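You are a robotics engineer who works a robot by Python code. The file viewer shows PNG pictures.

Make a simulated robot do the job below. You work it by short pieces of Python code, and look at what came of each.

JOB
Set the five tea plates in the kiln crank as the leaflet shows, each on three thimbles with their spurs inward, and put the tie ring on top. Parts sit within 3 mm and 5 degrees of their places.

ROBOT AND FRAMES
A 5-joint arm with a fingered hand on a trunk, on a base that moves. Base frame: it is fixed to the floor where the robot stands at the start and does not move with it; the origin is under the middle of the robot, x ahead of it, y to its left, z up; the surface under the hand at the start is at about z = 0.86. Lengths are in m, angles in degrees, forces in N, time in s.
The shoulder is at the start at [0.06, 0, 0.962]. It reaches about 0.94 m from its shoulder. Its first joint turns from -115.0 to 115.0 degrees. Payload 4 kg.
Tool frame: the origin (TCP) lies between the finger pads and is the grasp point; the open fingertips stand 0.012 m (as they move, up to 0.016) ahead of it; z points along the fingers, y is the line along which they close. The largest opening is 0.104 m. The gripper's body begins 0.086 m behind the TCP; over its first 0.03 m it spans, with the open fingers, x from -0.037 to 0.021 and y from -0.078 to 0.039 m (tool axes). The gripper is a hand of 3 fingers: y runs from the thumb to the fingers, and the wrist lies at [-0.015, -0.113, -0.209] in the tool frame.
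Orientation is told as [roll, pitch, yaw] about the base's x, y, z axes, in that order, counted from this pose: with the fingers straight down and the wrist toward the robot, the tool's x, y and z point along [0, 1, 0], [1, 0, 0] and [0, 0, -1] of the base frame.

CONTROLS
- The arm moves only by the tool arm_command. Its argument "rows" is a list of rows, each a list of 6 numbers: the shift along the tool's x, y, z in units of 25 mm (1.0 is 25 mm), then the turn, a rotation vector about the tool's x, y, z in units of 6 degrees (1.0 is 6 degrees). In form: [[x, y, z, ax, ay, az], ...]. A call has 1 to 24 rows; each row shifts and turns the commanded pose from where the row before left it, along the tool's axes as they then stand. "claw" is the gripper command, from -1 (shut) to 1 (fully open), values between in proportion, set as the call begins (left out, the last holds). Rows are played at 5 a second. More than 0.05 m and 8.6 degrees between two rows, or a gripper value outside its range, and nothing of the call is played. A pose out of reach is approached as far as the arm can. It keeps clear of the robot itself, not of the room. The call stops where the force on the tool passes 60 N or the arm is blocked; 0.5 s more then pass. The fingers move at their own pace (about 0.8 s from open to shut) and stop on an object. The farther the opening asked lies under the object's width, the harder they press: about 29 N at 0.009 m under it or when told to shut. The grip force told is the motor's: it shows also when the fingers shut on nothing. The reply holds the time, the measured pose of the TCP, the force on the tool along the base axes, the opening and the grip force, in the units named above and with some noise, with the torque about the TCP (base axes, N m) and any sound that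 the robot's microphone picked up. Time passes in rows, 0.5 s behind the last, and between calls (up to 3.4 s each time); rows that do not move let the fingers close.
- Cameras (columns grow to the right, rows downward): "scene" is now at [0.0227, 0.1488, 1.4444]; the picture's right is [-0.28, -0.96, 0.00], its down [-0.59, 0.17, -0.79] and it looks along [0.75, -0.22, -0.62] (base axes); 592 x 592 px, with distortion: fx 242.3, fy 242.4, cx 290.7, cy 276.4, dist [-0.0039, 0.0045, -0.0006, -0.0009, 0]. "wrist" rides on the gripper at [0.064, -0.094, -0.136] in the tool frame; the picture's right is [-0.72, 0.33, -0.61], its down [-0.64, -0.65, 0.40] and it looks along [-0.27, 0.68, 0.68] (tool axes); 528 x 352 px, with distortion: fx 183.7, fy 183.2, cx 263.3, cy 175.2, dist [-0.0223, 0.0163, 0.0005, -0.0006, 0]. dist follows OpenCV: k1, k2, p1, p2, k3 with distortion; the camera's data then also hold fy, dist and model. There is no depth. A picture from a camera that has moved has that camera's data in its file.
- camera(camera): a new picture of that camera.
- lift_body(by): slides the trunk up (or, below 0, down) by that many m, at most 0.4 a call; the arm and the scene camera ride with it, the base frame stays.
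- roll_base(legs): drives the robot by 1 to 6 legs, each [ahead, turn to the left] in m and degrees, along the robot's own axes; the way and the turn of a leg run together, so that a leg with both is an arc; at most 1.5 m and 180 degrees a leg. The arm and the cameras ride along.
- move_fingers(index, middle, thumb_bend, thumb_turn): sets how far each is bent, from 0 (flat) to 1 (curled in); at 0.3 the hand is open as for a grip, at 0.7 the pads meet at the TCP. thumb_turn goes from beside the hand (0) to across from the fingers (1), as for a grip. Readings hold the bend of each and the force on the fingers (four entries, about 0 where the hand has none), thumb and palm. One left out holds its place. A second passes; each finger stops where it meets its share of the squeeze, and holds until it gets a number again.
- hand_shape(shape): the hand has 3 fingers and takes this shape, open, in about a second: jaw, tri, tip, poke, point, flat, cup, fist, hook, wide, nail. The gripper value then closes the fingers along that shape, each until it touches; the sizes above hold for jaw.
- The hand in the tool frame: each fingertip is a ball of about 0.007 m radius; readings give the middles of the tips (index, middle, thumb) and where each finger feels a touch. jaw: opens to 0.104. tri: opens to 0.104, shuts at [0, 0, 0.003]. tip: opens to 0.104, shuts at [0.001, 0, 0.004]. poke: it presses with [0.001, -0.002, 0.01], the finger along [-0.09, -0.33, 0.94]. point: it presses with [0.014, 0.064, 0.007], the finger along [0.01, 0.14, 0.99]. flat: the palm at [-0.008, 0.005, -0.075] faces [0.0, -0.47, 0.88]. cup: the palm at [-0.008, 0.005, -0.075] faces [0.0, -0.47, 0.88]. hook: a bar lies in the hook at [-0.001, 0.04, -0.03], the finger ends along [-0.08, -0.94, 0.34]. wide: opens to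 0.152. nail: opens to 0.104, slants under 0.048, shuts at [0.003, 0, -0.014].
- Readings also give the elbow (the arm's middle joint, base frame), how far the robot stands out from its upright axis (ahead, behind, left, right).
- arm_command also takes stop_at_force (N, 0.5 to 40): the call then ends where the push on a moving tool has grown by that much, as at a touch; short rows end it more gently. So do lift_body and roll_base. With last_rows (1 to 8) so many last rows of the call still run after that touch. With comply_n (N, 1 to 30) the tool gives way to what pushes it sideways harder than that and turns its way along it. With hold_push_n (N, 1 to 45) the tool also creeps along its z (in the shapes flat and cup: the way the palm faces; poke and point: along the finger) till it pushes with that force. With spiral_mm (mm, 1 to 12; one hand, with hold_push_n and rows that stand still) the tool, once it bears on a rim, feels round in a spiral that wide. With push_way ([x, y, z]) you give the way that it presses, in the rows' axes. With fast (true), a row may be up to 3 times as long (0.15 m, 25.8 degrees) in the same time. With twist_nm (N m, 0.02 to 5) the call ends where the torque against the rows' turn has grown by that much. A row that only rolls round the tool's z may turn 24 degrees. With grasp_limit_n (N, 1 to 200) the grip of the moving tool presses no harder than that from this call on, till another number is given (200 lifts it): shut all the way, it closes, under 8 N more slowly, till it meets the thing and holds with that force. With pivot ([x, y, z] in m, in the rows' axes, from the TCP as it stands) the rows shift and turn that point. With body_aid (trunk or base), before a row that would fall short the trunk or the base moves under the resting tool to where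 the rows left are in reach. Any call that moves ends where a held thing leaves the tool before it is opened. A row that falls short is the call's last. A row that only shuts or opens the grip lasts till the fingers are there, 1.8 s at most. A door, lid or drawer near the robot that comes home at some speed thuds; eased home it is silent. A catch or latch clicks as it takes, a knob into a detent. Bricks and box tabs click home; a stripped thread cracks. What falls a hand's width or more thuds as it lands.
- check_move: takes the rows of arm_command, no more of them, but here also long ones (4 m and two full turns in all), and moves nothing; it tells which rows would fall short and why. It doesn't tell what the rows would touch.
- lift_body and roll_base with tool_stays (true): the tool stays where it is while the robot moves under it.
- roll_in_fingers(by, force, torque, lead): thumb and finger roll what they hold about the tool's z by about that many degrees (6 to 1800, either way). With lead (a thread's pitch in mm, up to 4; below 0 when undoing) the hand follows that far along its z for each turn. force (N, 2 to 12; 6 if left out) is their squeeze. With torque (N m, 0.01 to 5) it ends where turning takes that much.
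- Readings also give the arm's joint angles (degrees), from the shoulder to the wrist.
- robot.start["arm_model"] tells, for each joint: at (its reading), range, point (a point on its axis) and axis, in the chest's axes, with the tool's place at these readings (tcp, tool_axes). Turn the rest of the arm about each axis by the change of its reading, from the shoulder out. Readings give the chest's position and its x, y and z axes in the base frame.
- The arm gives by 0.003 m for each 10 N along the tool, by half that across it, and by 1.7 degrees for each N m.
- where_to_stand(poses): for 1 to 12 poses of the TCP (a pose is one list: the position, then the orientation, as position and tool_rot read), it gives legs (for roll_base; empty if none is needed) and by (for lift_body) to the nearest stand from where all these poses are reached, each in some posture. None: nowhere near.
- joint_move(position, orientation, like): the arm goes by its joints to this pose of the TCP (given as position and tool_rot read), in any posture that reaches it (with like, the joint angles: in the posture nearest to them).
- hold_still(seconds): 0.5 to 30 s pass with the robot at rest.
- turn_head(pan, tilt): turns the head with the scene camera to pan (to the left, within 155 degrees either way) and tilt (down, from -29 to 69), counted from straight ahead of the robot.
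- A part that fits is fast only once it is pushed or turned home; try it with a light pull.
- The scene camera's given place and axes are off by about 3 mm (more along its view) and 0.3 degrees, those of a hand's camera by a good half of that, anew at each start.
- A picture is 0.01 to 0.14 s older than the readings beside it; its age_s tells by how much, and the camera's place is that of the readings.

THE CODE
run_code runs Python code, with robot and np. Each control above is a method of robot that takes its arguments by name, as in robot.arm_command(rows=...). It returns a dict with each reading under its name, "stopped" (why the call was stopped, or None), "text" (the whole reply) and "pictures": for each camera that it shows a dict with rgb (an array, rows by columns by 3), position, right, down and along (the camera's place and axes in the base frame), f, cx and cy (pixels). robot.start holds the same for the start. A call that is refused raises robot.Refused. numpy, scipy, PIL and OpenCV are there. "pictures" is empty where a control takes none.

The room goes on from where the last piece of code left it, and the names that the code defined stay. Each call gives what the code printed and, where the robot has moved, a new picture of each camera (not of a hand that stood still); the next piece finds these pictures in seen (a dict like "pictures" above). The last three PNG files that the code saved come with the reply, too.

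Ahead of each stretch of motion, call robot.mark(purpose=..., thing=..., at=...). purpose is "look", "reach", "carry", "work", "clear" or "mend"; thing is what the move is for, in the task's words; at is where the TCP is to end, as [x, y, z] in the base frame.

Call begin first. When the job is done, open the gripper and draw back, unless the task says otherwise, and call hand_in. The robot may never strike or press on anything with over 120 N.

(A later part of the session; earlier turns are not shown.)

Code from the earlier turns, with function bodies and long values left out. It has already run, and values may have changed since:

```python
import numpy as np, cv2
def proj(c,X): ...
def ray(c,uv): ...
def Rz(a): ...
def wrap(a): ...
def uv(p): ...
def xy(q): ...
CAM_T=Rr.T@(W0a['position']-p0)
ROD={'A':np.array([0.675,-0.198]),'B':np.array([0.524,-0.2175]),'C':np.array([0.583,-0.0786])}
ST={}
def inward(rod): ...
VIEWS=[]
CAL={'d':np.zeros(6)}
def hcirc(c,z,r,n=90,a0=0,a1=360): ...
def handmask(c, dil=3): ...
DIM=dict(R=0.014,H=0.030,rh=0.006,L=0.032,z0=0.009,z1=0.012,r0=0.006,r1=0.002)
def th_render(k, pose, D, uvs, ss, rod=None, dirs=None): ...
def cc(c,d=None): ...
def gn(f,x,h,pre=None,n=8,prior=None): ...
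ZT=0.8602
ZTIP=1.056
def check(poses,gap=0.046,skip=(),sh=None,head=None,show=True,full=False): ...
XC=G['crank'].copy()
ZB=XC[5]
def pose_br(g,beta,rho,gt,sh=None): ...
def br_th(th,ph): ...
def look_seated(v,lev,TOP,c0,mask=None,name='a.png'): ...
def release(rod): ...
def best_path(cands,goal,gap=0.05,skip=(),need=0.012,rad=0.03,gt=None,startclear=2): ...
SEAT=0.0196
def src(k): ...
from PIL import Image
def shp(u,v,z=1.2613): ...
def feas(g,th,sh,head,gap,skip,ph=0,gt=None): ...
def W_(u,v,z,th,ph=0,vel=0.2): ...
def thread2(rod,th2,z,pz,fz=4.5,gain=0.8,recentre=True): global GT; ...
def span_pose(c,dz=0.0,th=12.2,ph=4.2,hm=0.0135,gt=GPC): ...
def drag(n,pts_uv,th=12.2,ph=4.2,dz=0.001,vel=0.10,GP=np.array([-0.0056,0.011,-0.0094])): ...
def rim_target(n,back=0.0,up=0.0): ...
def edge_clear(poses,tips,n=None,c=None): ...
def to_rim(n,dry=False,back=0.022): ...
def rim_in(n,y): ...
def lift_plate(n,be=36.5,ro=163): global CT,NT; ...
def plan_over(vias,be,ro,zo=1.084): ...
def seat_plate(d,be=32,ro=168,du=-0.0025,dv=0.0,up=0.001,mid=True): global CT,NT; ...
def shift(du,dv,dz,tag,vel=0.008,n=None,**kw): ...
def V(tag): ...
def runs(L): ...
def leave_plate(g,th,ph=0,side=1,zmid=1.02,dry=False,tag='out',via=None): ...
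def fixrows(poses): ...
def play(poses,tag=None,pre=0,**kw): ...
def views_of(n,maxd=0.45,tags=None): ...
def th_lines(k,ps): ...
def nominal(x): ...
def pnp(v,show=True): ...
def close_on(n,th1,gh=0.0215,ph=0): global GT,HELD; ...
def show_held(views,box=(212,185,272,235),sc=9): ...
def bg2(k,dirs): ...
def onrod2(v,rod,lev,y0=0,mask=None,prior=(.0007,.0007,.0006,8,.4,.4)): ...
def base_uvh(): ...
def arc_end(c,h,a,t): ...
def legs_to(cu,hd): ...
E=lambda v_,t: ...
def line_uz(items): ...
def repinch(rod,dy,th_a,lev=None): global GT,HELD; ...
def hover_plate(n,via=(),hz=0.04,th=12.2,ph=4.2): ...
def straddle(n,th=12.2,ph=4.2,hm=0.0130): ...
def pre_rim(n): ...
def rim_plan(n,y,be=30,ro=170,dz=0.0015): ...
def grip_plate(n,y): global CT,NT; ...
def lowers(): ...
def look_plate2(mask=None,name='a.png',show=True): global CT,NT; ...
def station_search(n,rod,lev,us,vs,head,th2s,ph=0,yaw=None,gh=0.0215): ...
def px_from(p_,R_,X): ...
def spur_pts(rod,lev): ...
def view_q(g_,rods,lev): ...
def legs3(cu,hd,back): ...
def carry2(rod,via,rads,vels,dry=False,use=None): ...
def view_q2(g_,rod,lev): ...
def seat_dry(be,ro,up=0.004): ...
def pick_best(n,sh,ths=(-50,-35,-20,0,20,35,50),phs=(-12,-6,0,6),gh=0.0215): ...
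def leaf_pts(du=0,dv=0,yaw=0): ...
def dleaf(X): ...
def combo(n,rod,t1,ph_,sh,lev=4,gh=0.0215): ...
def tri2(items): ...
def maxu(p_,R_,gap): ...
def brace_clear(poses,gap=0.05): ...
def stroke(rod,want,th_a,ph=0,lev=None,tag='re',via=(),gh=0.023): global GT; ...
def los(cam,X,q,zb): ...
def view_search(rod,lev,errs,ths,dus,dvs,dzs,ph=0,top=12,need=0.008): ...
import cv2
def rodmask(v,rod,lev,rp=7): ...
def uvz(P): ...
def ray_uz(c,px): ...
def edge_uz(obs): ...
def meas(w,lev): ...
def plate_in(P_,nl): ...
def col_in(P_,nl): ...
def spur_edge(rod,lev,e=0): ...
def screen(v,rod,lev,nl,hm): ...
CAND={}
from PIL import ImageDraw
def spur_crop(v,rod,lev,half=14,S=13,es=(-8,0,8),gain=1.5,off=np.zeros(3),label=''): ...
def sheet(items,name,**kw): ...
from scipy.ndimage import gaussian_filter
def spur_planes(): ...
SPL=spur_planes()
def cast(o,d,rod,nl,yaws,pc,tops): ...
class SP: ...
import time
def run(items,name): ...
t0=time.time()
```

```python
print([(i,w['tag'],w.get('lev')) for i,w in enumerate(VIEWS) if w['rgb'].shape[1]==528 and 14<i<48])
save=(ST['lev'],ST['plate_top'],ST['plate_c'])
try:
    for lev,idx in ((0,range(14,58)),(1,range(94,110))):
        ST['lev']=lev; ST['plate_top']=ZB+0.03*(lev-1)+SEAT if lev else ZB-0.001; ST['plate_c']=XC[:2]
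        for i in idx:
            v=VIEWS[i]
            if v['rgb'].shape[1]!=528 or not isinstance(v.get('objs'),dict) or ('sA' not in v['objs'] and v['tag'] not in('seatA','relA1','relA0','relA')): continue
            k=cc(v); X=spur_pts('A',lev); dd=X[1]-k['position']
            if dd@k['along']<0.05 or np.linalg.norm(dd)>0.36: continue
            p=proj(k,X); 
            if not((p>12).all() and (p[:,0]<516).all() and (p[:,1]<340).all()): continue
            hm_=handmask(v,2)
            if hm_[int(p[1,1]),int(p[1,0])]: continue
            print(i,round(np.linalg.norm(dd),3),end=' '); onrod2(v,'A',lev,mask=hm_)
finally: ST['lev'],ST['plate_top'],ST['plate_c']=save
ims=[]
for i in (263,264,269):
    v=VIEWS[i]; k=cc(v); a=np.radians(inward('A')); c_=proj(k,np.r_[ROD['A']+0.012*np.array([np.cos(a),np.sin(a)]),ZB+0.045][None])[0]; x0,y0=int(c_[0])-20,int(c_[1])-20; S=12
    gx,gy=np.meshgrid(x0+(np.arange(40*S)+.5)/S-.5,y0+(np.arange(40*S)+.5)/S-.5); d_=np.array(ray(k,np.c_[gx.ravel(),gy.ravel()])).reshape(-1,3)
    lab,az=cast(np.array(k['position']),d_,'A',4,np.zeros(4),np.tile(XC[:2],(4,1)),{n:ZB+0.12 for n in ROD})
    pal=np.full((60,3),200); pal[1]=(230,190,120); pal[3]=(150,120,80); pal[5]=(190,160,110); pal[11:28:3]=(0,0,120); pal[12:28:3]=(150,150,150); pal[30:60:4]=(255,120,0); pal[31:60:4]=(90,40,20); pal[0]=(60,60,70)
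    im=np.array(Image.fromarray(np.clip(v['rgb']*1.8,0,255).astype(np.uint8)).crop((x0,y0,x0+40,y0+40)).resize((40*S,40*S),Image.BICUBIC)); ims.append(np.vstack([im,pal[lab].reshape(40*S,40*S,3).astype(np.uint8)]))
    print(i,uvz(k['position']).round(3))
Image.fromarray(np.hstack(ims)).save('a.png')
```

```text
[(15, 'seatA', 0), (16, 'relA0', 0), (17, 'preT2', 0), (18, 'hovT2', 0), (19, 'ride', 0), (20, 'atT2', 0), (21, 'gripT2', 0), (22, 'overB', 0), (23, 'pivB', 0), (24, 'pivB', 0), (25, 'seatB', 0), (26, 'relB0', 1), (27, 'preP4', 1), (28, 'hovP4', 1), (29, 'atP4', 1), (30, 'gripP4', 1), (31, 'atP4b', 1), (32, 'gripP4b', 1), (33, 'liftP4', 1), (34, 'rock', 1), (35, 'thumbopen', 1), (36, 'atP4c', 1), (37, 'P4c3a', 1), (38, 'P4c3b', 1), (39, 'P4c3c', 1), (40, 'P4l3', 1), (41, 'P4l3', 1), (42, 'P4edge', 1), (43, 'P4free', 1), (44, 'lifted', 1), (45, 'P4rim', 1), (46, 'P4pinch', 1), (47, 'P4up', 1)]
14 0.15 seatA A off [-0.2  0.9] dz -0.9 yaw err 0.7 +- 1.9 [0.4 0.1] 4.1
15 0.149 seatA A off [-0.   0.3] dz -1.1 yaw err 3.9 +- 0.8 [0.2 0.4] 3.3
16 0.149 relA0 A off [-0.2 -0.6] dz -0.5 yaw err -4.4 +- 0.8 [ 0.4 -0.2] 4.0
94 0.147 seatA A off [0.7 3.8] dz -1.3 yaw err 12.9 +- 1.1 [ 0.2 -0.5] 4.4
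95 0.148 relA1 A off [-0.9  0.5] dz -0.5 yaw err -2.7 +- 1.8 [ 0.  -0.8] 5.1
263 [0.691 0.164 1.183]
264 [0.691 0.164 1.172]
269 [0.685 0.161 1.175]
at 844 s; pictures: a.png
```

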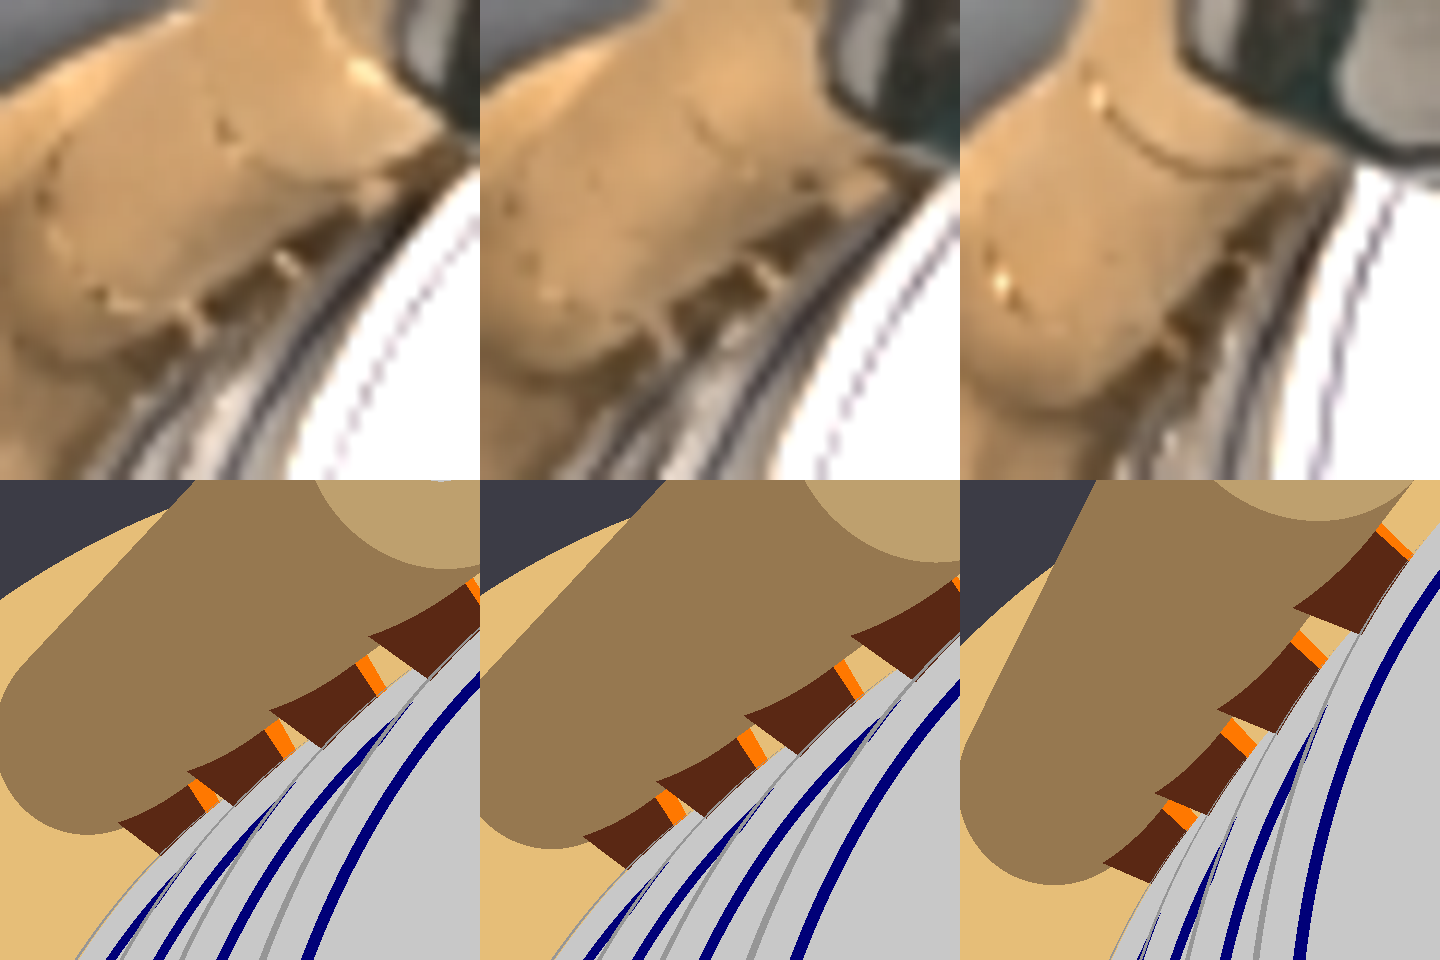

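```python
def reread(rod,lev,idx,dmax=0.45):
    save=(ST['lev'],ST['plate_top'],ST['plate_c']); ims=[]
    try:
        ST['lev']=lev; ST['plate_top']=ZB+0.03*(lev-1)+SEAT if lev else ZB-0.001; ST['plate_c']=XC[:2]
        for i in idx:
            v=VIEWS[i]
            if v['rgb'].shape[1]!=528: continue
            k=cc(v); X=spur_pts(rod,lev); dd=X[1]-k['position']
            if dd@k['along']<0.4*np.linalg.norm(dd) or np.linalg.norm(dd)>dmax: continue
            p=proj(k,X)
            if not((p>12).all() and (p[:,0]<516).all() and (p[:,1]<340).all()): continue
            hm_=handmask(v,2)
            if hm_[int(p[1,1]),int(p[1,0])]: continue
            a=np.radians(inward(rod)); sens=np.linalg.norm(proj(k,X[1:]+0.029*np.radians(1)*np.array([-np.sin(a),np.cos(a),0]))-p[1])
            print(i,round(np.linalg.norm(dd),3),'px/deg',round(sens,2),end=' ')
            try: zf,pt=onrod2(v,rod,lev,mask=hm_); ims.append(np.array(Image.fromarray(np.array(pt.show())).resize((480,160))))
            except Exception as e: print(e)
    finally: ST['lev'],ST['plate_top'],ST['plate_c']=save
    return ims
ims=reread('A',0,range(16,58))+reread('A',1,range(95,110))
while len(ims)%3: ims.append(ims[0]*0)
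Image.fromarray(np.vstack([np.hstack(ims[j:j+3]) for j in range(0,len(ims),3)])).save('a.png')
```

```text
16 0.149 px/deg 0.65 relA0 A off [-0.2 -0.6] dz -0.5 yaw err -4.4 +- 0.8 [ 0.4 -0.2] 4.0
22 0.367 px/deg 0.3 overB A off [ 0.3 -0.1] dz -0.1 yaw err 0.9 +- 1.2 [0.4 0. ] 3.6
23 0.343 px/deg 0.32 pivB A off [-0.1 -0.3] dz -0.2 yaw err -4.1 +- 0.9 [0.1 0.2] 3.3
24 0.321 px/deg 0.32 pivB A off [-0.1 -0.2] dz -0.1 yaw err -1.9 +- 0.8 [0.  0.2] 3.3
25 0.258 px/deg 0.38 seatB A off [-0.3 -0.1] dz -0.2 yaw err -2.7 +- 1.7 [-0.3  0. ] 4.2
26 0.257 px/deg 0.38 relB0 A off [-0.2  0.2] dz 0.2 yaw err -3.5 +- 1.2 [-0.1 -0. ] 4.1
57 0.283 px/deg 0.35 P4low A off [-0.  -0.3] dz 0.1 yaw err 0.8 +- 4.9 [0.1 0.1] 4.7
95 0.148 px/deg 0.64 relA1 A off [-0.9  0.5] dz -0.5 yaw err -2.7 +- 1.8 [ 0.  -0.8] 5.1
109 0.288 px/deg 0.33 lowP3 A off [0. 0.] dz -0.3 yaw err 0.0 +- 1.6 [0. 0.] 6.1
at 844 s; pictures: a.png
```

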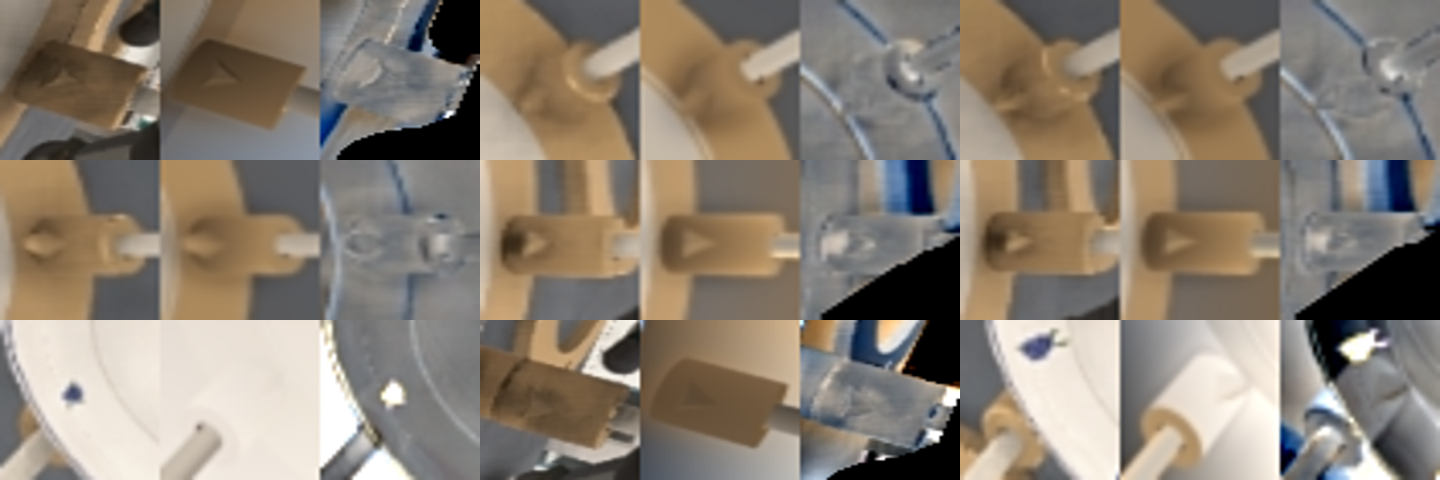

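```python
import dis,io
bio=io.StringIO(); dis.dis(th_render,file=bio); L_=bio.getvalue().split('\n')
out=[];cur=[]
for l in L_:
    t=l.split()
    if not t: continue
    if t[0].isdigit() and len(t)>1 and l[:4].strip().isdigit(): out.append(' '.join(cur)); cur=['|']
    if '(' in l: cur.append(l[l.index('(')+1:l.rindex(')')].replace('NULL + ','').replace(' + NULL','').replace('|self',''))
    elif 'UNARY_NEG' in l: cur.append('neg')
    elif 'BUILD_' in l: cur.append('B'+t[-1])
out.append(' '.join(cur)); print('\n'.join(out)[:3800])
```

```text
|
| Rz pose 3 Rm
| len pose 4 bool(>) to L1 Rot from_rotvec pose 4 pose 5 0 B3 True ('degrees',) as_matrix Rm @ Rm
| Rm T k 'position' np array pose None 3 - @ o, dirs Rm @ d len d n
| np full n np inf T np zeros n int lab np zeros n 3 B2 N np zeros n Hh
| d None None B2 0 B2 2 ** d None None B2 1 B2 2 ** + a, o 0 d None None B2 0 B2 * o 1 d None None B2 1 B2 * + b o 0 2 ** o 1 2 ** + D 'R' 2 ** - c b b * a c * - disc
| b neg np sqrt np maximum disc 0 - a / t o 2 t d None None B2 2 B2 * + z disc 0 > z 0 > & z D 'H' < & m
| t m T m 1 lab m o t None None B2 None B2 d * + X X m None 2 B2 B2 D 'R' / N m None 2 B2 B2 z m D 'H' / Hh m
| D 'H' o 2 - d None None B2 2 B2 / t o t None None B2 None B2 d * + X np hypot X None None B2 0 B2 X None None B2 1 B2 rr rr D 'R' < t 0 > & o 2 D 'H' > & m
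| t m T m 2 lab m 3 lab m rr D 'rh' < &
| np array 0.011 D 'w0' D 'm0' B3 0.011 D 'w0' neg D 'm0' B3 0.011 0 D 't0' B3 D 'L' D 'w1' D 'z1' B3 D 'L' D 'w1' neg D 'z1' B3 D 'L' 0 D 't1' B3 B6 Vx
| ConvexHull Vx equations Eq d Eq None None B2 None 3 B2 B2 T @ den Eq None None B2 None 3 B2 B2 o @ Eq None None B2 3 B2 + neg num num np where np abs den 1e-12 < 1e-12 den / tt
| np where den 0 < tt np inf neg tin tin argmax 1 j tin max 1 t t np where den 0 > tt np inf min 1 < t T < & t 0 > & m
| t m T m 4 lab m Eq j m None 3 B2 B2 N m o 0 t m d m 0 B2 * + 0.011 - 0.018 / 0.5 - Hh m N m 0 B2 0.9 > 1.0 * N m 2 B2
| rod to L2
| k 'position' np r_ rod None 2 0 B2 - o2 dirs d, d None None B2 0 B2 2 ** d None None B2 1 B2 2 ** + a o2 0 d None None B2 0 B2 * o2 1 d None None B2 1 B2 * + b o2 0 2 ** o2 1 2 ** + rod 2 2 ** - c b b * a c * - disc
| b neg np sqrt np maximum disc 0 - a / t o2 2 t d None None B2 2 B2 * + z disc 0 > z pose 2 D 'H' + 0.008 - > & z rod 3 < & t T < lab 3 == | & m 5 lab m
| o2 t None None B2 None B2 d * + X X m None 2 B2 B2 rod 2 / N m None 2 B2 B2
| lab 1 == lab 1 == N None None B2 0 B2 * lab 1 == N None None B2 1 B2 * lab 1 == Hh * lab 2 == lab 3 == lab 4 == lab 4 == N None None B2 1 B2 * lab 4 == N None None B2 2 B2 * lab 4 == Hh * B10 F
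| rod to L3 F lab 5 == lab 5 == N None None B2 0 B2 * lab 5 == N None None B2 1 B2 * B3 += F
| np array F np float32 lab 0 > B2
at 844 s; pictures: none, as the robot has not moved
```

```python
def spur_edge(rod,lev,e=0,full=False):
    D_=DIM; t=np.linspace(0.1,1,7)[:,None]; E_=[]
    for sg in (1,-1): E_.append(np.array([0.011,sg*D_['w0'],D_['m0']])*(1-t)+t*np.array([D_['L'],sg*D_['w1'],D_['z1']]))
    for sg in (1,-1): E_.append(np.array([D_['L'],sg*D_['w1'],D_['z1']])*(1-t)+t*np.array([D_['L'],0,D_['t1']]))
    if full: E_.append(np.array([0.011,0,D_['t0']])*(1-t)+t*np.array([D_['L'],0,D_['t1']]))
    return np.array(E_)@Rz(inward(rod)+e).T+np.r_[ROD[rod],ZB+0.03*lev]
U_=[]
for i,v in enumerate(VIEWS):
    if v['rgb'].shape[1]!=528 or not isinstance(v.get('objs'),dict): continue
    k=cc(v); lev=v.get('lev')
    if not lev or lev>4 or any(t in v['tag'] for t in('overP','lowP','seatP','ctrP','easeP','relP','P4over','P4low','P4seat','P4rel','P4pitch','P4lat','P4ext','nudge','outP')): continue
    for rod in 'ABC':
        o_=v['objs'].get('s'+rod)
        if o_ is None or o_[2]<ZB+0.03*lev+0.02: continue
        X=spur_pts(rod,lev); dd=X[1]-k['position']; D0=np.linalg.norm(dd)
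        if dd@k['along']<0.45*D0 or D0>0.24: continue
        p=proj(k,X); dep=np.degrees(np.arcsin(-dd[2]/D0)); az=float(wrap(np.degrees(np.arctan2(dd[1],dd[0]))-inward(rod)))
        if not((p>14).all() and (p[:,0]<514).all() and (p[:,1]<338).all()) or dep>52 or not 35<abs(az)<140: continue
        if handmask(v,2)[int(p[1,1]),int(p[1,0])]: continue
        U_.append((round(D0,3),i,v['tag'],rod,lev,round(dep),round(az)))
U_.sort(); print(U_[:30])
def spur_crop2(v,rod,lev,e,off,half=18,S=10,gain=1.3):
    k=cc(v); E0=spur_edge(rod,lev,e,True)+off; c_=proj(k,E0.reshape(-1,3)).mean(0); x0,y0=int(round(c_[0]))-half,int(round(c_[1]))-half
    im=Image.fromarray(np.clip(v['rgb'].astype(float)*gain,0,255).astype(np.uint8)).crop((x0,y0,x0+2*half,y0+2*half)).resize((2*half*S,2*half*S),Image.BICUBIC); im2=im.copy(); dr=ImageDraw.Draw(im2)
    tf=lambda p:[((a-x0+0.5)*S,(b__-y0+0.5)*S) for a,b__ in p]
    for ed in E0: dr.line(tf(proj(k,ed)),fill=(0,255,0),width=1)
    for dz in (0,0.03): dr.line(tf(proj(k,hcirc(ROD[rod]+off[:2],ZB+0.03*lev+dz+off[2],DIM['R'],40,0,369)[0])),fill=(255,255,0))
    ImageDraw.Draw(im).text((3,3),f"{rod}{lev} {v.get('tag')} {e:.1f}",fill=(255,255,0))
    return np.hstack([np.array(im),np.array(im2)])
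ims=[]; save=(ST['lev'],ST['plate_top'],ST['plate_c'])
try:
    for u_ in U_[:8]:
        _,i,t,rod,lev,dep,az=u_; ST['lev']=lev; ST['plate_top']=ZB+0.03*(lev-1)+SEAT; ST['plate_c']=XC[:2]
        zf,pt=onrod2(VIEWS[i],rod,lev,mask=handmask(VIEWS[i],2),prior=(.001,.001,.001,8,.1,.1)); ims.append(spur_crop2(VIEWS[i],rod,lev,float(wrap(zf[3]-inward(rod))),zf[:3]-np.r_[ROD[rod],ZB+0.03*lev]))
finally: ST['lev'],ST['plate_top'],ST['plate_c']=save
if len(ims)%2: ims.append(ims[0]*0)
Image.fromarray(np.vstack([np.hstack(ims[j:j+2]) for j in range(0,len(ims),2)])).save('a.png')
```

```text
[]
Traceback (most recent call last):
  File "code419", line 37, in <module>
    Image.fromarray(np.vstack([np.hstack(ims[j:j+2]) for j in range(0,len(ims),2)])).save('a.png')
                    ~~~~~~~~~^^^^^^^^^^^^^^^^^^^^^^^^^^^^^^^^^^^^^^^^^^^^^^^^^^^^^^
ValueError: need at least one array to concatenate
at 844 s; pictures: none, as the robot has not moved
```

```python
print({k_:np.round(np.array(v_).ravel()[:3],3) if not isinstance(v_,tuple) else v_ for k_,v_ in VIEWS[179]['objs'].items()} if len(str(VIEWS[179]['objs']))<900 else list(VIEWS[179]['objs'].items())[:3])
placed={}
for i,v in enumerate(VIEWS):
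    t=v.get('tag') or ''
    if t[:3]=='rel' and len(t)==5 and t[3] in 'ABC' and t[4].isdigit(): placed[(t[3],int(t[4]))]=i   # last release = final turn
print(placed)
cover={0:57,1:109,2:[i for i,w in enumerate(VIEWS) if w.get('tag')=='overP2'][0],3:[i for i,w in enumerate(VIEWS) if w.get('tag')=='overP1'][0],4:[i for i,w in enumerate(VIEWS) if w.get('tag')=='overP5'][0]}; print(cover)
U_=[]
for (rod,lev),i0 in placed.items():
    for i in range(i0,cover[lev]):
        v=VIEWS[i]
        if v['rgb'].shape[1]!=528: continue
        k=cc(v); X=spur_pts(rod,lev); dd=X[1]-k['position']; D0=np.linalg.norm(dd)
        if dd@k['along']<0.45*D0 or D0>0.27: continue
        p=proj(k,X); dep=np.degrees(np.arcsin(-dd[2]/D0)); az=float(wrap(np.degrees(np.arctan2(dd[1],dd[0]))-inward(rod)))
        if not((p>12).all() and (p[:,0]<516).all() and (p[:,1]<340).all()) or handmask(v,2)[int(p[1,1]),int(p[1,0])]: continue
        U_.append((rod,lev,round(float(D0),3),i,v['tag'],round(dep),round(az)))
U_.sort(); 
for key in sorted(placed): print(key,[u_[2:] for u_ in U_ if u_[:2]==key])
```

```text
{}
{('C', 0): 8, ('A', 0): 16, ('B', 0): 26, ('C', 1): 77, ('B', 1): 84, ('A', 1): 95, ('C', 2): 122, ('B', 2): 133, ('A', 2): 152, ('B', 3): 193, ('C', 3): 188, ('A', 3): 216, ('B', 4): 258, ('A', 4): 270, ('C', 4): 292}
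{0: 57, 1: 109, 2: 165, 3: 233, 4: 316}
('A', 0) [(0.149, 16, 'relA0', 9, 178), (0.257, 26, 'relB0', 16, 180), (0.258, 25, 'seatB', 16, 180)]
('A', 1) [(0.148, 95, 'relA1', 12, 171)]
('A', 2) []
('A', 3) [(0.198, 217, 'exA3c', 64, 112)]
('A', 4) [(0.211, 271, 'exA4b', 61, 101), (0.244, 289, 'reC4c', 45, 123), (0.244, 290, 'regripC4c', 45, 123), (0.25, 291, 'turnC4c', 44, 127), (0.25, 292, 'relC4', 44, 126), (0.255, 283, 'lookC4', 50, 135), (0.267, 277, 'seatC', 33, 129), (0.267, 278, 'relC4', 33, 129)]
('B', 0) [(0.183, 26, 'relB0', 23, -78), (0.249, 27, 'preP4', 74, 14)]
('B', 1) [(0.182, 84, 'relB1', 24, -79)]
('B', 2) [(0.181, 135, 'reB', 60, -96), (0.203, 151, 'turnA', 50, -172), (0.203, 152, 'relA2', 50, -172), (0.239, 145, 'pivA', 58, -155)]
('B', 3) [(0.186, 193, 'relB3', 58, -77), (0.229, 208, 'reA3b', 46, 174), (0.229, 209, 'regripA3b', 46, 174), (0.233, 204, 'regripA3', 45, 174), (0.234, 203, 'reA3', 45, 174)]
('B', 4) [(0.172, 258, 'relB4', 58, -142), (0.239, 265, 'relA4', 40, 174), (0.24, 264, 'seatA', 40, 174), (0.247, 263, 'pivA', 42, 174), (0.257, 283, 'lookC4', 49, -140), (0.26, 289, 'reC4c', 42, -148), (0.26, 290, 'regripC4c', 42, -148), (0.261, 291, 'turnC4c', 42, -144), (0.262, 292, 'relC4', 42, -144)]
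('C', 0) [(0.182, 26, 'relB0', 23, 77), (0.183, 25, 'seatB', 23, 77), (0.265, 24, 'pivB', 51, 77)]
('C', 1) [(0.18, 84, 'relB1', 24, 77), (0.181, 83, 'seatB', 24, 77), (0.244, 82, 'pivB', 47, 76), (0.248, 106, 'upP3', 33, 53), (0.249, 107, 'holdP3', 33, 54), (0.256, 102, 'preP3', 28, 57)]
('C', 2) [(0.163, 132, 'seatB', 12, 70), (0.164, 133, 'relB2', 12, 69), (0.266, 134, 'outB2', 79, 63)]
('C', 3) [(0.197, 192, 'turnB', 54, 97), (0.197, 193, 'relB3', 54, 97), (0.201, 190, 'reB', 52, 97), (0.201, 191, 'regripB', 52, 98), (0.264, 189, 'exC3', 69, 112)]
('C', 4) [(0.2, 292, 'relC4', 61, -18)]
at 844 s; pictures: none, as the robot has not moved
```

```python
reread('B',2,[145,151,152,153],0.3); reread('A',2,range(152,165),0.35); reread('C',2,range(122,165),0.3)
ims=[]; save=(ST['lev'],ST['plate_top'],ST['plate_c'])
try:
    for i,rod,lev in ((84,'C',1),(84,'B',1),(133,'C',2),(106,'C',1),(102,'C',1),(193,'C',3),(277,'A',4),(26,'C',0)):
        ST['lev']=lev; ST['plate_top']=ZB+0.03*(lev-1)+SEAT if lev else ZB-0.001; ST['plate_c']=XC[:2]
        zf,pt=onrod2(VIEWS[i],rod,lev,mask=handmask(VIEWS[i],2),prior=(.001,.001,.001,8,.1,.1)); ims.append(spur_crop2(VIEWS[i],rod,lev,float(wrap(zf[3]-inward(rod))),zf[:3]-np.r_[ROD[rod],ZB+0.03*lev],half=15,S=12))
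finally: ST['lev'],ST['plate_top'],ST['plate_c']=save
Image.fromarray(np.vstack([np.hstack(ims[j:j+2]) for j in range(0,len(ims),2)])).save('a.png')
```

```text
145 0.239 px/deg 0.7 pivA B off [-2.3  2.1] dz -1.3 yaw err -12.1 +- 0.4 [-0.  -0.9] 2.8
151 0.203 px/deg 0.79 turnA B off [-0.2 -0.3] dz -0.3 yaw err -1.5 +- 0.4 [ 0.3 -0.3] 2.8
152 0.203 px/deg 0.79 relA2 B off [-0.3 -0.1] dz -0.3 yaw err -2.4 +- 0.4 [ 0.3 -0.4] 2.8
153 0.29 px/deg 0.38 outA2b A off [-0.9  0.6] dz -0.1 yaw err 0.6 +- 0.6 [ 0.4 -0.3] 4.3
123 0.286 px/deg 0.44 outC2 C off [-0.   0.7] dz -0.6 yaw err 0.2 +- 0.7 [1.3 0.5] 5.0
132 0.163 px/deg 0.3 seatB C off [-4.2  0.7] dz 0.7 yaw err 4.2 +- 0.6 [ 0.2 -1. ] 4.9
133 0.164 px/deg 0.3 relB2 C off [-2.2  0.1] dz -0.1 yaw err 4.3 +- 0.6 [-0.  -1.4] 4.8
134 0.266 px/deg 0.46 outB2 C off [-0.2  0.4] dz 1.0 yaw err 1.2 +- 0.3 [-1.4  1.1] 4.5
relB1 C off [-0.5  0.7] dz 0.3 yaw err -0.6 +- 0.7 [ 0.1 -0. ] 4.2
relB1 B off [-0.3  0.7] dz 0.2 yaw err -2.6 +- 0.9 [0. 0.] 3.5
relB2 C off [-2.8  0.1] dz -0.0 yaw err 5.2 +- 0.6 [-0.  -0.2] 4.8
upP3 C off [-0.5  1.3] dz 0.1 yaw err -2.7 +- 0.4 [0. 0.] 4.8
preP3 C off [-1.4  0.6] dz 0.8 yaw err -2.5 +- 0.3 [ 0. -0.] 4.8
relB3 C off [-2.6 -1.1] dz 2.1 yaw err 0.9 +- 0.3 [-0.   0.2] 4.5
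seatC A off [-0.3  0.8] dz -0.0 yaw err 2.1 +- 1.2 [ 0. -0.] 5.9
relB0 C off [-1.8 -0.1] dz 0.7 yaw err -6.3 +- 1.0 [-0. -0.] 4.2
at 844 s; pictures: a.png
```

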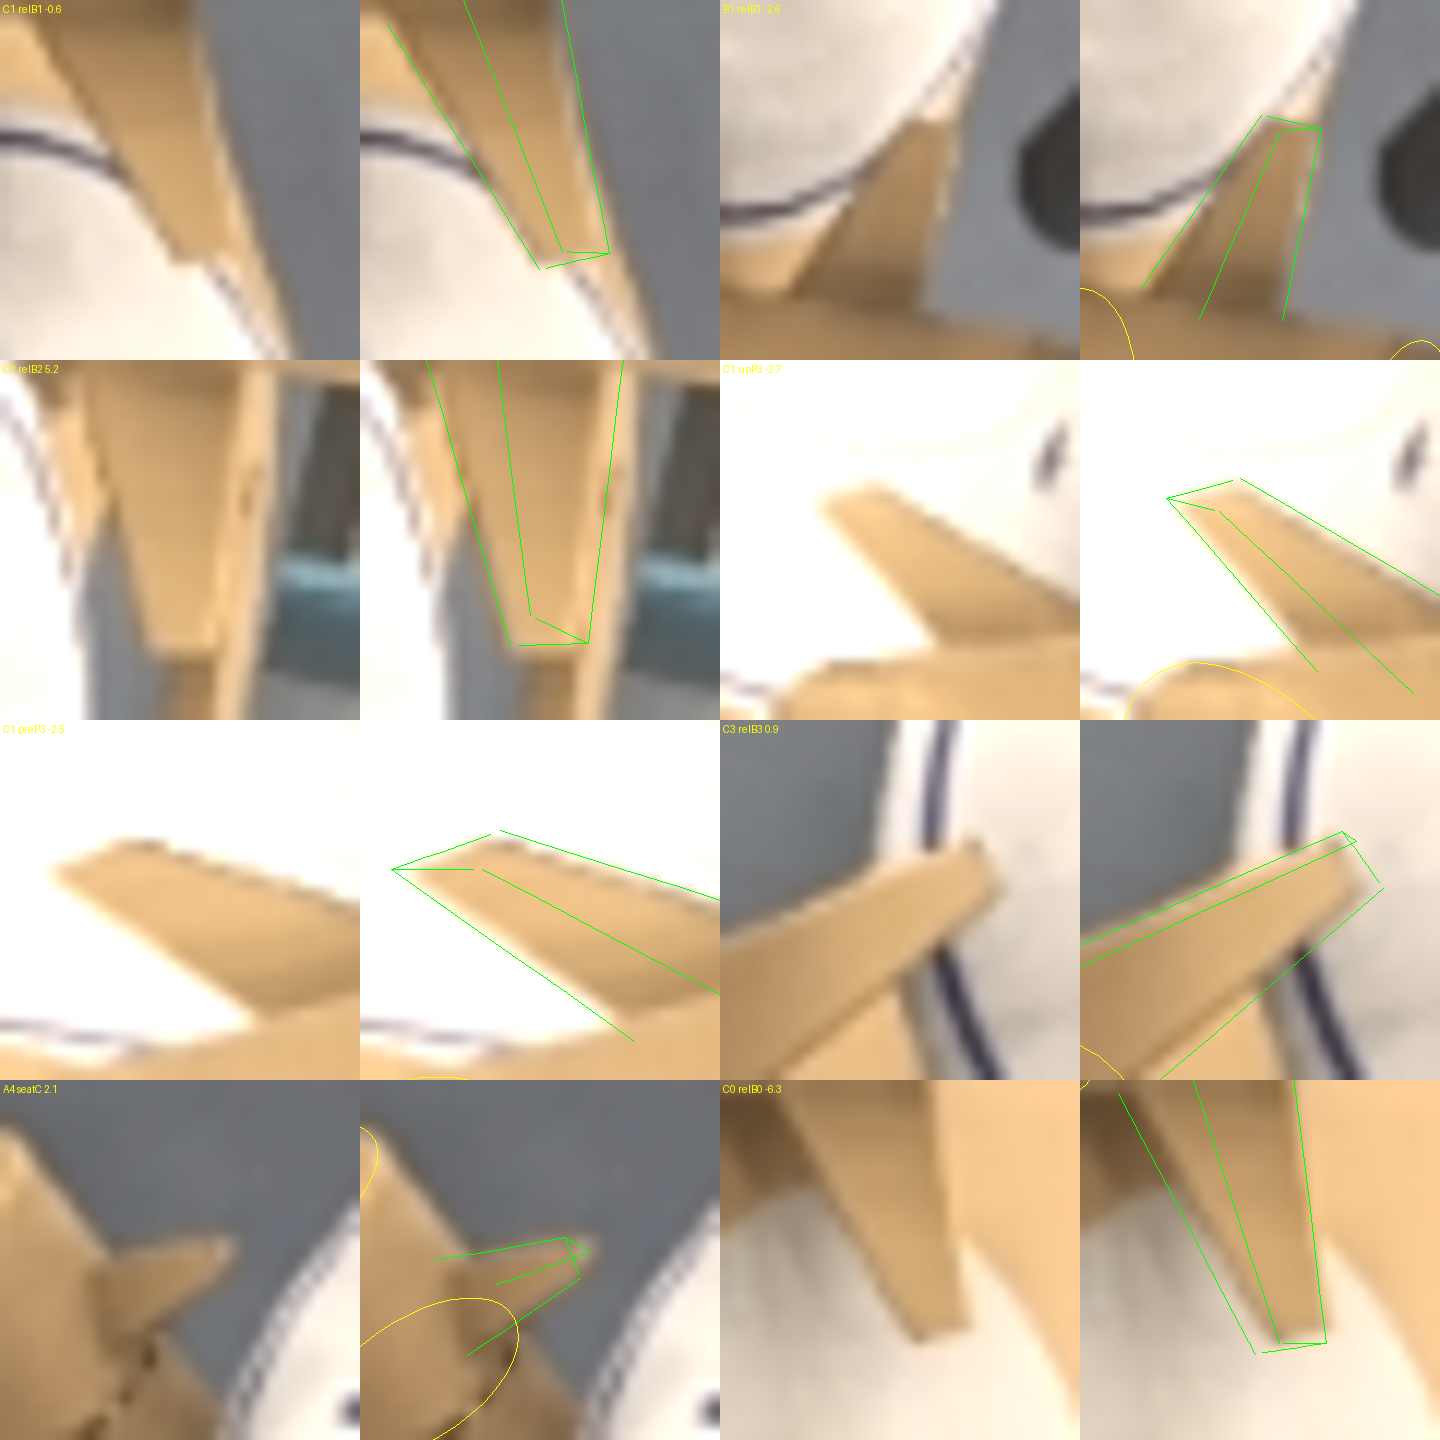

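```python
def headon(i,rod,lev,S=13,half=24):
    v=VIEWS[i]; k=cc(v); a=np.radians(inward(rod)); ex=np.array([np.cos(a),np.sin(a),0]); ey=np.array([-np.sin(a),np.cos(a),0]); o=np.r_[ROD[rod],ZB+0.03*lev]
    # resample on the plane through the axis: y across, z up
    ys=np.arange(-0.018,0.018,0.000075); zs_=np.arange(0.036,-0.008,-0.000075); Y,Z=np.meshgrid(ys,zs_); P_=o+Y[...,None]*ey+Z[...,None]*np.array([0,0,1.])
    px=proj(k,P_.reshape(-1,3)).reshape(*Y.shape,2).astype(np.float32); im=cv2.remap(v['rgb'].astype(np.float32),px[...,0],px[...,1],cv2.INTER_CUBIC); g=im.mean(2)
    c_=g[(np.abs(Y)<0.010)&(Z>-0.002)&(Z<0.024)]; lo,hi=np.percentile(c_,[1,99.7]); out=np.clip((g-lo)/(hi-lo),0,1)*255; out=np.dstack([out]*3).astype(np.uint8); pim=Image.fromarray(out); dr=ImageDraw.Draw(pim); cam=np.array(k['position'])
    for e,col in ((-5,(0,120,255)),(0,(0,255,0)),(5,(255,0,0))):
        X=o+Rz(inward(rod)+e)@np.array([DIM['L'],0,DIM['t1']]); t=-((cam-o)@ex)/((X-cam)@ex); Q=cam+t*(X-cam)-o; x_,y_=(Q@ey+0.018)/0.000075,(0.036-Q[2])/0.000075; dr.line([(x_,y_-40),(x_,y_-15)],fill=col,width=2)
    w=cam-o; aa=np.arctan2(w[1],w[0]); dl=np.arccos(0.0126/np.hypot(*w[:2]))
    for sg in (1,-1):
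        X=o+np.r_[0.0126*np.array([np.cos(aa+sg*dl),np.sin(aa+sg*dl)]),0.015]; t=-((cam-o)@ex)/((X-cam)@ex); Q=cam+t*(X-cam)-o; x_=(Q@ey+0.018)/0.000075
        for y_ in range(100,500,40): dr.line([(x_,y_),(x_,y_+8)],fill=(255,255,0))
    dr.text((3,3),f"{rod}{lev} {v['tag']}",fill=(255,0,0)); raw=np.clip(im*1.4,0,255).astype(np.uint8)
    return np.vstack([np.array(pim),raw])
Image.fromarray(np.hstack([headon(16,'A',0),headon(95,'A',1),headon(94,'A',1)])).save('a.png')
print(CAND[(0,'C')][:12])
SPL0=SPL.copy()
run([(0,'C',68),(0,'C',69),(0,'C',105),(0,'C',133),(0,'B',312),(1,'C',178)],'b.png')
```

```text
[(4.44, 68, 'nudge1', 1), (3.97, 69, 'nudge2', 1), (1.22, 105, 'gP3', 1), (1.2, 104, 'rimP3', 1), (1.13, 132, 'seatB', 2), (1.12, 133, 'relB2', 2), (1.1, 131, 'pivB', 2), (1.01, 103, 'thP3', 1), (1.01, 102, 'preP3', 1), (0.86, 107, 'holdP3', 1), (0.86, 106, 'upP3', 1), (0.83, 84, 'relB1', 1)]
C 0 nudge1 68 yaw -2.4 +- 0.2 cam [-0.2  0.7  0.5] plate [ 1.1 -0.1] rms 2.7
C 0 nudge2 69 yaw -2.0 +- 0.2 cam [-0.3  1.1 -0.8] plate [-0.2  0. ] rms 2.7
C 0 gP3 105 yaw 2.4 +- 1.4 cam [0.8 1.1 0.7] plate [ 1.3 -0.1] rms 2.6
C 0 relB2 133 yaw -21.1 +- 1.4 cam [-1.8  1.8 -1.8] plate [-1.2  3.6] rms 3.4
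B 0 thP5 312 yaw -1.6 +- 1.4 cam [ 0.2 -0.3  0.5] plate [-0.1  0.1] rms 2.5
C 1 seatB 178 yaw 3.0 +- 0.9 cam [ 0.1  0.1 -0. ] plate [-1.5 -0. ] rms 3.6
at 844 s; pictures: a.png, b.png
```

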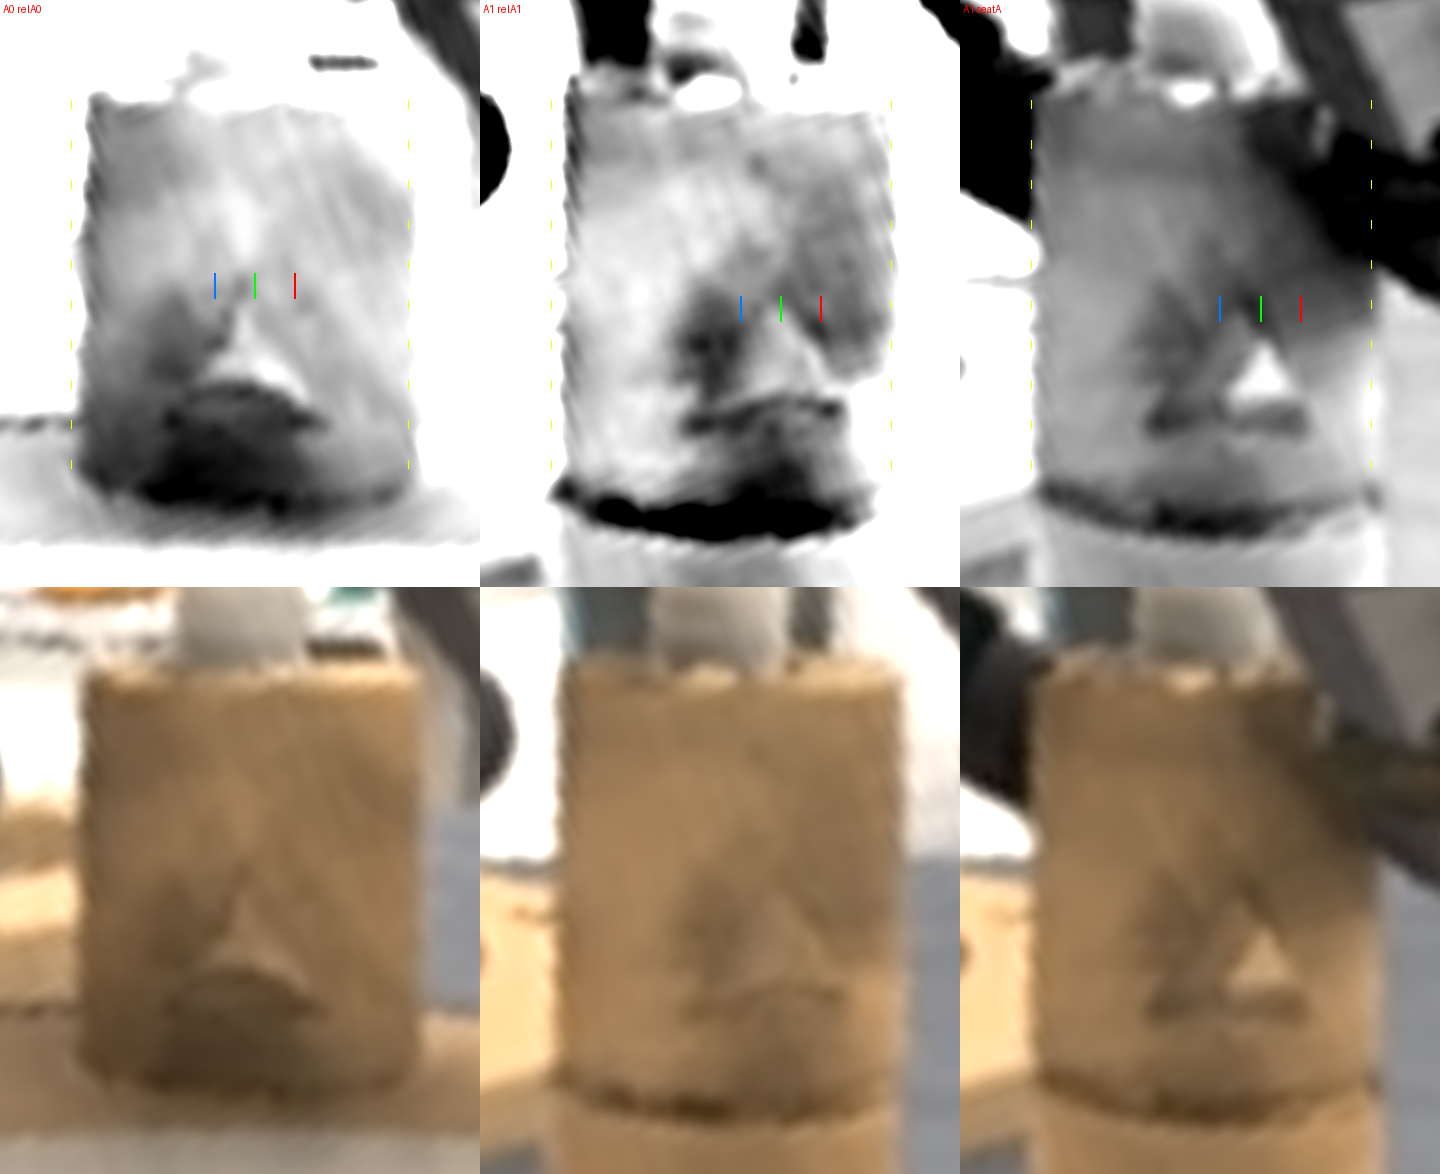

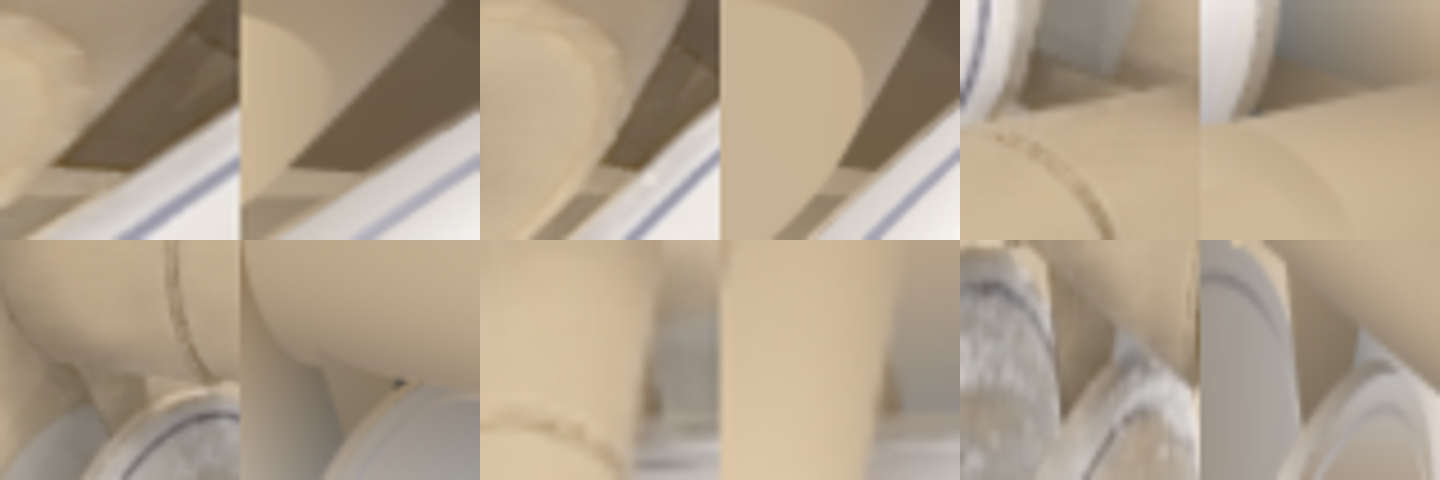

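```python
HM=handmask(V('ringSt'),4)
def screen2(p_,R_,rod,lev,nl=5):
    cam=p_+R_@CAM_T; E0=spur_edge(rod,lev); X=E0.reshape(-1,3); dd=cam-X; dd/=np.linalg.norm(dd,axis=1)[:,None]
    if (dd@(R_@CAL['Rct'][:,2])).max()>-0.45: return 0,0
    p0=px_from(p_,R_,X); vis_=(p0[:,0]>12)&(p0[:,0]<516)&(p0[:,1]>12)&(p0[:,1]<340)
    if vis_.sum()<2: return 0,0
    vis_[vis_]&=~HM[p0[vis_,1].round().astype(int),p0[vis_,0].round().astype(int)]
    t=np.arange(0.001,0.12,0.0015); P_=X[:,None]+t[None,:,None]*dd[:,None]; vis_&=~(plate_in(P_,nl)|col_in(P_,nl)).any(1)
    dp=(px_from(p_,R_,spur_edge(rod,lev,1).reshape(-1,3))-p0).reshape(4,7,2); p0=p0.reshape(4,7,2); tg_=np.gradient(p0,axis=1); ln=np.linalg.norm(tg_,axis=2); nn=np.stack([-tg_[...,1],tg_[...,0]],-1)/ln[...,None]
    # only the edges facing the camera
    a=np.radians(inward(rod)); side=np.sign((cam[:2]-ROD[rod])@np.array([-np.sin(a),np.cos(a)])); w=np.array([side>0,side<0,side>0,side<0])[:,None]*np.ones((4,7))
    s2=((dp*nn).sum(2)**2*ln*w)*vis_.reshape(4,7); return float(np.sqrt(s2.sum())),float(np.sqrt(s2[2:].sum()))
rng=np.random.default_rng(0); RES=[]; t0=time.time(); Au=uv(ROD['A'])
while time.time()-t0<100:
    be=rng.uniform(-75,70); ro=rng.uniform(-165,165); br=rng.choice([-1,1])*rng.uniform(25,100); dd=rng.uniform(0.10,0.24); zc=rng.uniform(0.90,1.12)
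    cam=np.r_[xy(Au+dd*np.array([np.cos(np.radians(br)),np.sin(np.radians(br))])),zc]
    try: p_,R_,az=pose_br(cam,be,ro,CAM_T)
    except Exception: continue
    if p_[2]<ZT+0.025: continue
    s1=screen2(p_,R_,'A',1)
    if s1[0]<0.7: continue
    s0=screen2(p_,R_,'A',0)
    if s0[0]<0.55: continue
    rs,m=check([(p_,R_)],0.085,show=False,full=True)
    if rs==-1 or np.min(m)<3: continue
    k_=min(rs,key=lambda k:rs[k][0])
    if rs[k_][0]<0.012: continue
    RES.append((min(s0[0],s1[0]),s0,s1,uvz(cam),be,ro,uvz(p_),rs[k_][0],k_,rs[k_][1]))
RES.sort(key=lambda o:-o[0]); print(len(RES))
for o in RES[:25]: print(np.round(o[1],2),np.round(o[2],2),'cam',o[3].round(3),'be/ro',round(o[4]),round(o[5]),'tcp',o[6].round(3),round(o[7]*1000),o[8],o[9])
print('ring grip be/ro',br_th(-45,0),br_th(0,0))
```

```text
1695
[2.18 0.  ] [2.7 0. ] cam [ 0.746 -0.035  1.021] be/ro -51 31 tcp [ 0.588 -0.06   0.944] 17 sB ttip
[2.05 0.  ] [2.64 0.  ] cam [ 0.742 -0.048  1.025] be/ro -43 34 tcp [ 0.593 -0.069  0.931] 16 table ftip
[1.98 0.  ] [3.03 0.  ] cam [ 0.756 -0.027  1.019] be/ro -60 19 tcp [ 0.593 -0.06   0.958] 28 sB ttip
[1.96 0.  ] [2.75 0.  ] cam [ 0.765 -0.018  1.017] be/ro -56 34 tcp [ 0.601 -0.045  0.956] 12 pl ttip
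[1.94 0.  ] [2.05 0.  ] cam [ 0.771 -0.031  1.053] be/ro -59 68 tcp [ 0.597 -0.03   1.02 ] 17 pl ttip
[1.92 0.  ] [2.27 0.57] cam [ 0.797 -0.07   0.982] be/ro -57 56 tcp [ 0.624 -0.068  0.939] 30 pl ttip
[1.85 0.  ] [2.31 0.  ] cam [ 0.749 -0.026  1.034] be/ro -46 32 tcp [ 0.598 -0.053  0.945] 15 sB ttip
[1.84 0.  ] [2.35 0.  ] cam [ 0.752 -0.027  1.026] be/ro -44 26 tcp [ 0.607 -0.059  0.929] 13 table ftip
[1.82 0.  ] [2.07 0.  ] cam [ 0.785 -0.082  0.974] be/ro -49 79 tcp [ 0.62  -0.06   0.912] 12 table ftip
[1.81 0.  ] [2.12 1.3 ] cam [ 0.781 -0.089  0.958] be/ro -61 80 tcp [ 0.607 -0.062  0.933] 18 pl ttip
[1.8 0. ] [1.88 0.  ] cam [ 0.782 -0.072  1.024] be/ro -57 58 tcp [ 0.61  -0.067  0.982] 26 pl ttip
[1.79 0.  ] [2.4 0. ] cam [ 0.773 -0.046  1.02 ] be/ro -59 35 tcp [ 0.603 -0.064  0.969] 32 pl ttip
[1.86 0.  ] [1.79 0.  ] cam [ 0.777 -0.085  1.   ] be/ro -48 47 tcp [ 0.616 -0.086  0.925] 13 table ftip
[1.78 0.  ] [2.13 0.  ] cam [ 0.752 -0.056  1.036] be/ro -46 47 tcp [ 0.593 -0.064  0.958] 19 sB ttip
[1.74 0.  ] [2.58 0.  ] cam [ 0.755 -0.067  1.013] be/ro -38 62 tcp [ 0.604 -0.063  0.92 ] 12 table ftip
[1.69 0.  ] [1.84 0.  ] cam [ 0.762 -0.054  1.072] be/ro -55 69 tcp [ 0.591 -0.046  1.026] 25 pl ttip
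[1.69 0.  ] [2.14 0.  ] cam [ 0.783 -0.083  1.009] be/ro -52 53 tcp [ 0.615 -0.08   0.949] 40 table ftip
[1.68 0.  ] [1.8 0. ] cam [ 0.778 -0.084  1.014] be/ro -50 61 tcp [ 0.612 -0.074  0.952] 32 pl ttip
[1.67 0.  ] [2.37 0.  ] cam [ 0.769 -0.022  1.031] be/ro -57 19 tcp [ 0.609 -0.057  0.962] 29 crank ftip
[1.66 0.  ] [2.39 0.  ] cam [ 0.773 -0.02   1.078] be/ro 5 18 tcp [ 0.756 -0.077  0.911] 13 table ftip
[1.65 0.  ] [2.05 0.  ] cam [ 0.752 -0.064  1.035] be/ro -50 11 tcp [ 0.604 -0.093  0.942] 24 table ftip
[1.65 0.  ] [2.33 0.  ] cam [ 0.777 -0.03   1.016] be/ro -53 30 tcp [ 0.616 -0.057  0.946] 23 crank ftip
[1.64 0.  ] [2.43 0.  ] cam [ 0.766 -0.057  1.023] be/ro -50 22 tcp [ 0.613 -0.082  0.938] 21 table ftip
[1.7  0.46] [1.64 0.96] cam [ 0.789 -0.116  0.954] be/ro -59 70 tcp [ 0.617 -0.09   0.921] 20 table ftip
[1.61 0.  ] [2.52 0.  ] cam [ 0.729 -0.055  1.057] be/ro -49 36 tcp [ 0.57 -0.07  0.98] 17 sB ttip
ring grip be/ro (np.float64(55.615873507406405), np.float64(-58.95981585140723)) (np.float64(36.99939181842152), np.float64(0.0014286800360353076))
at 844 s; pictures: none, as the robot has not moved
```

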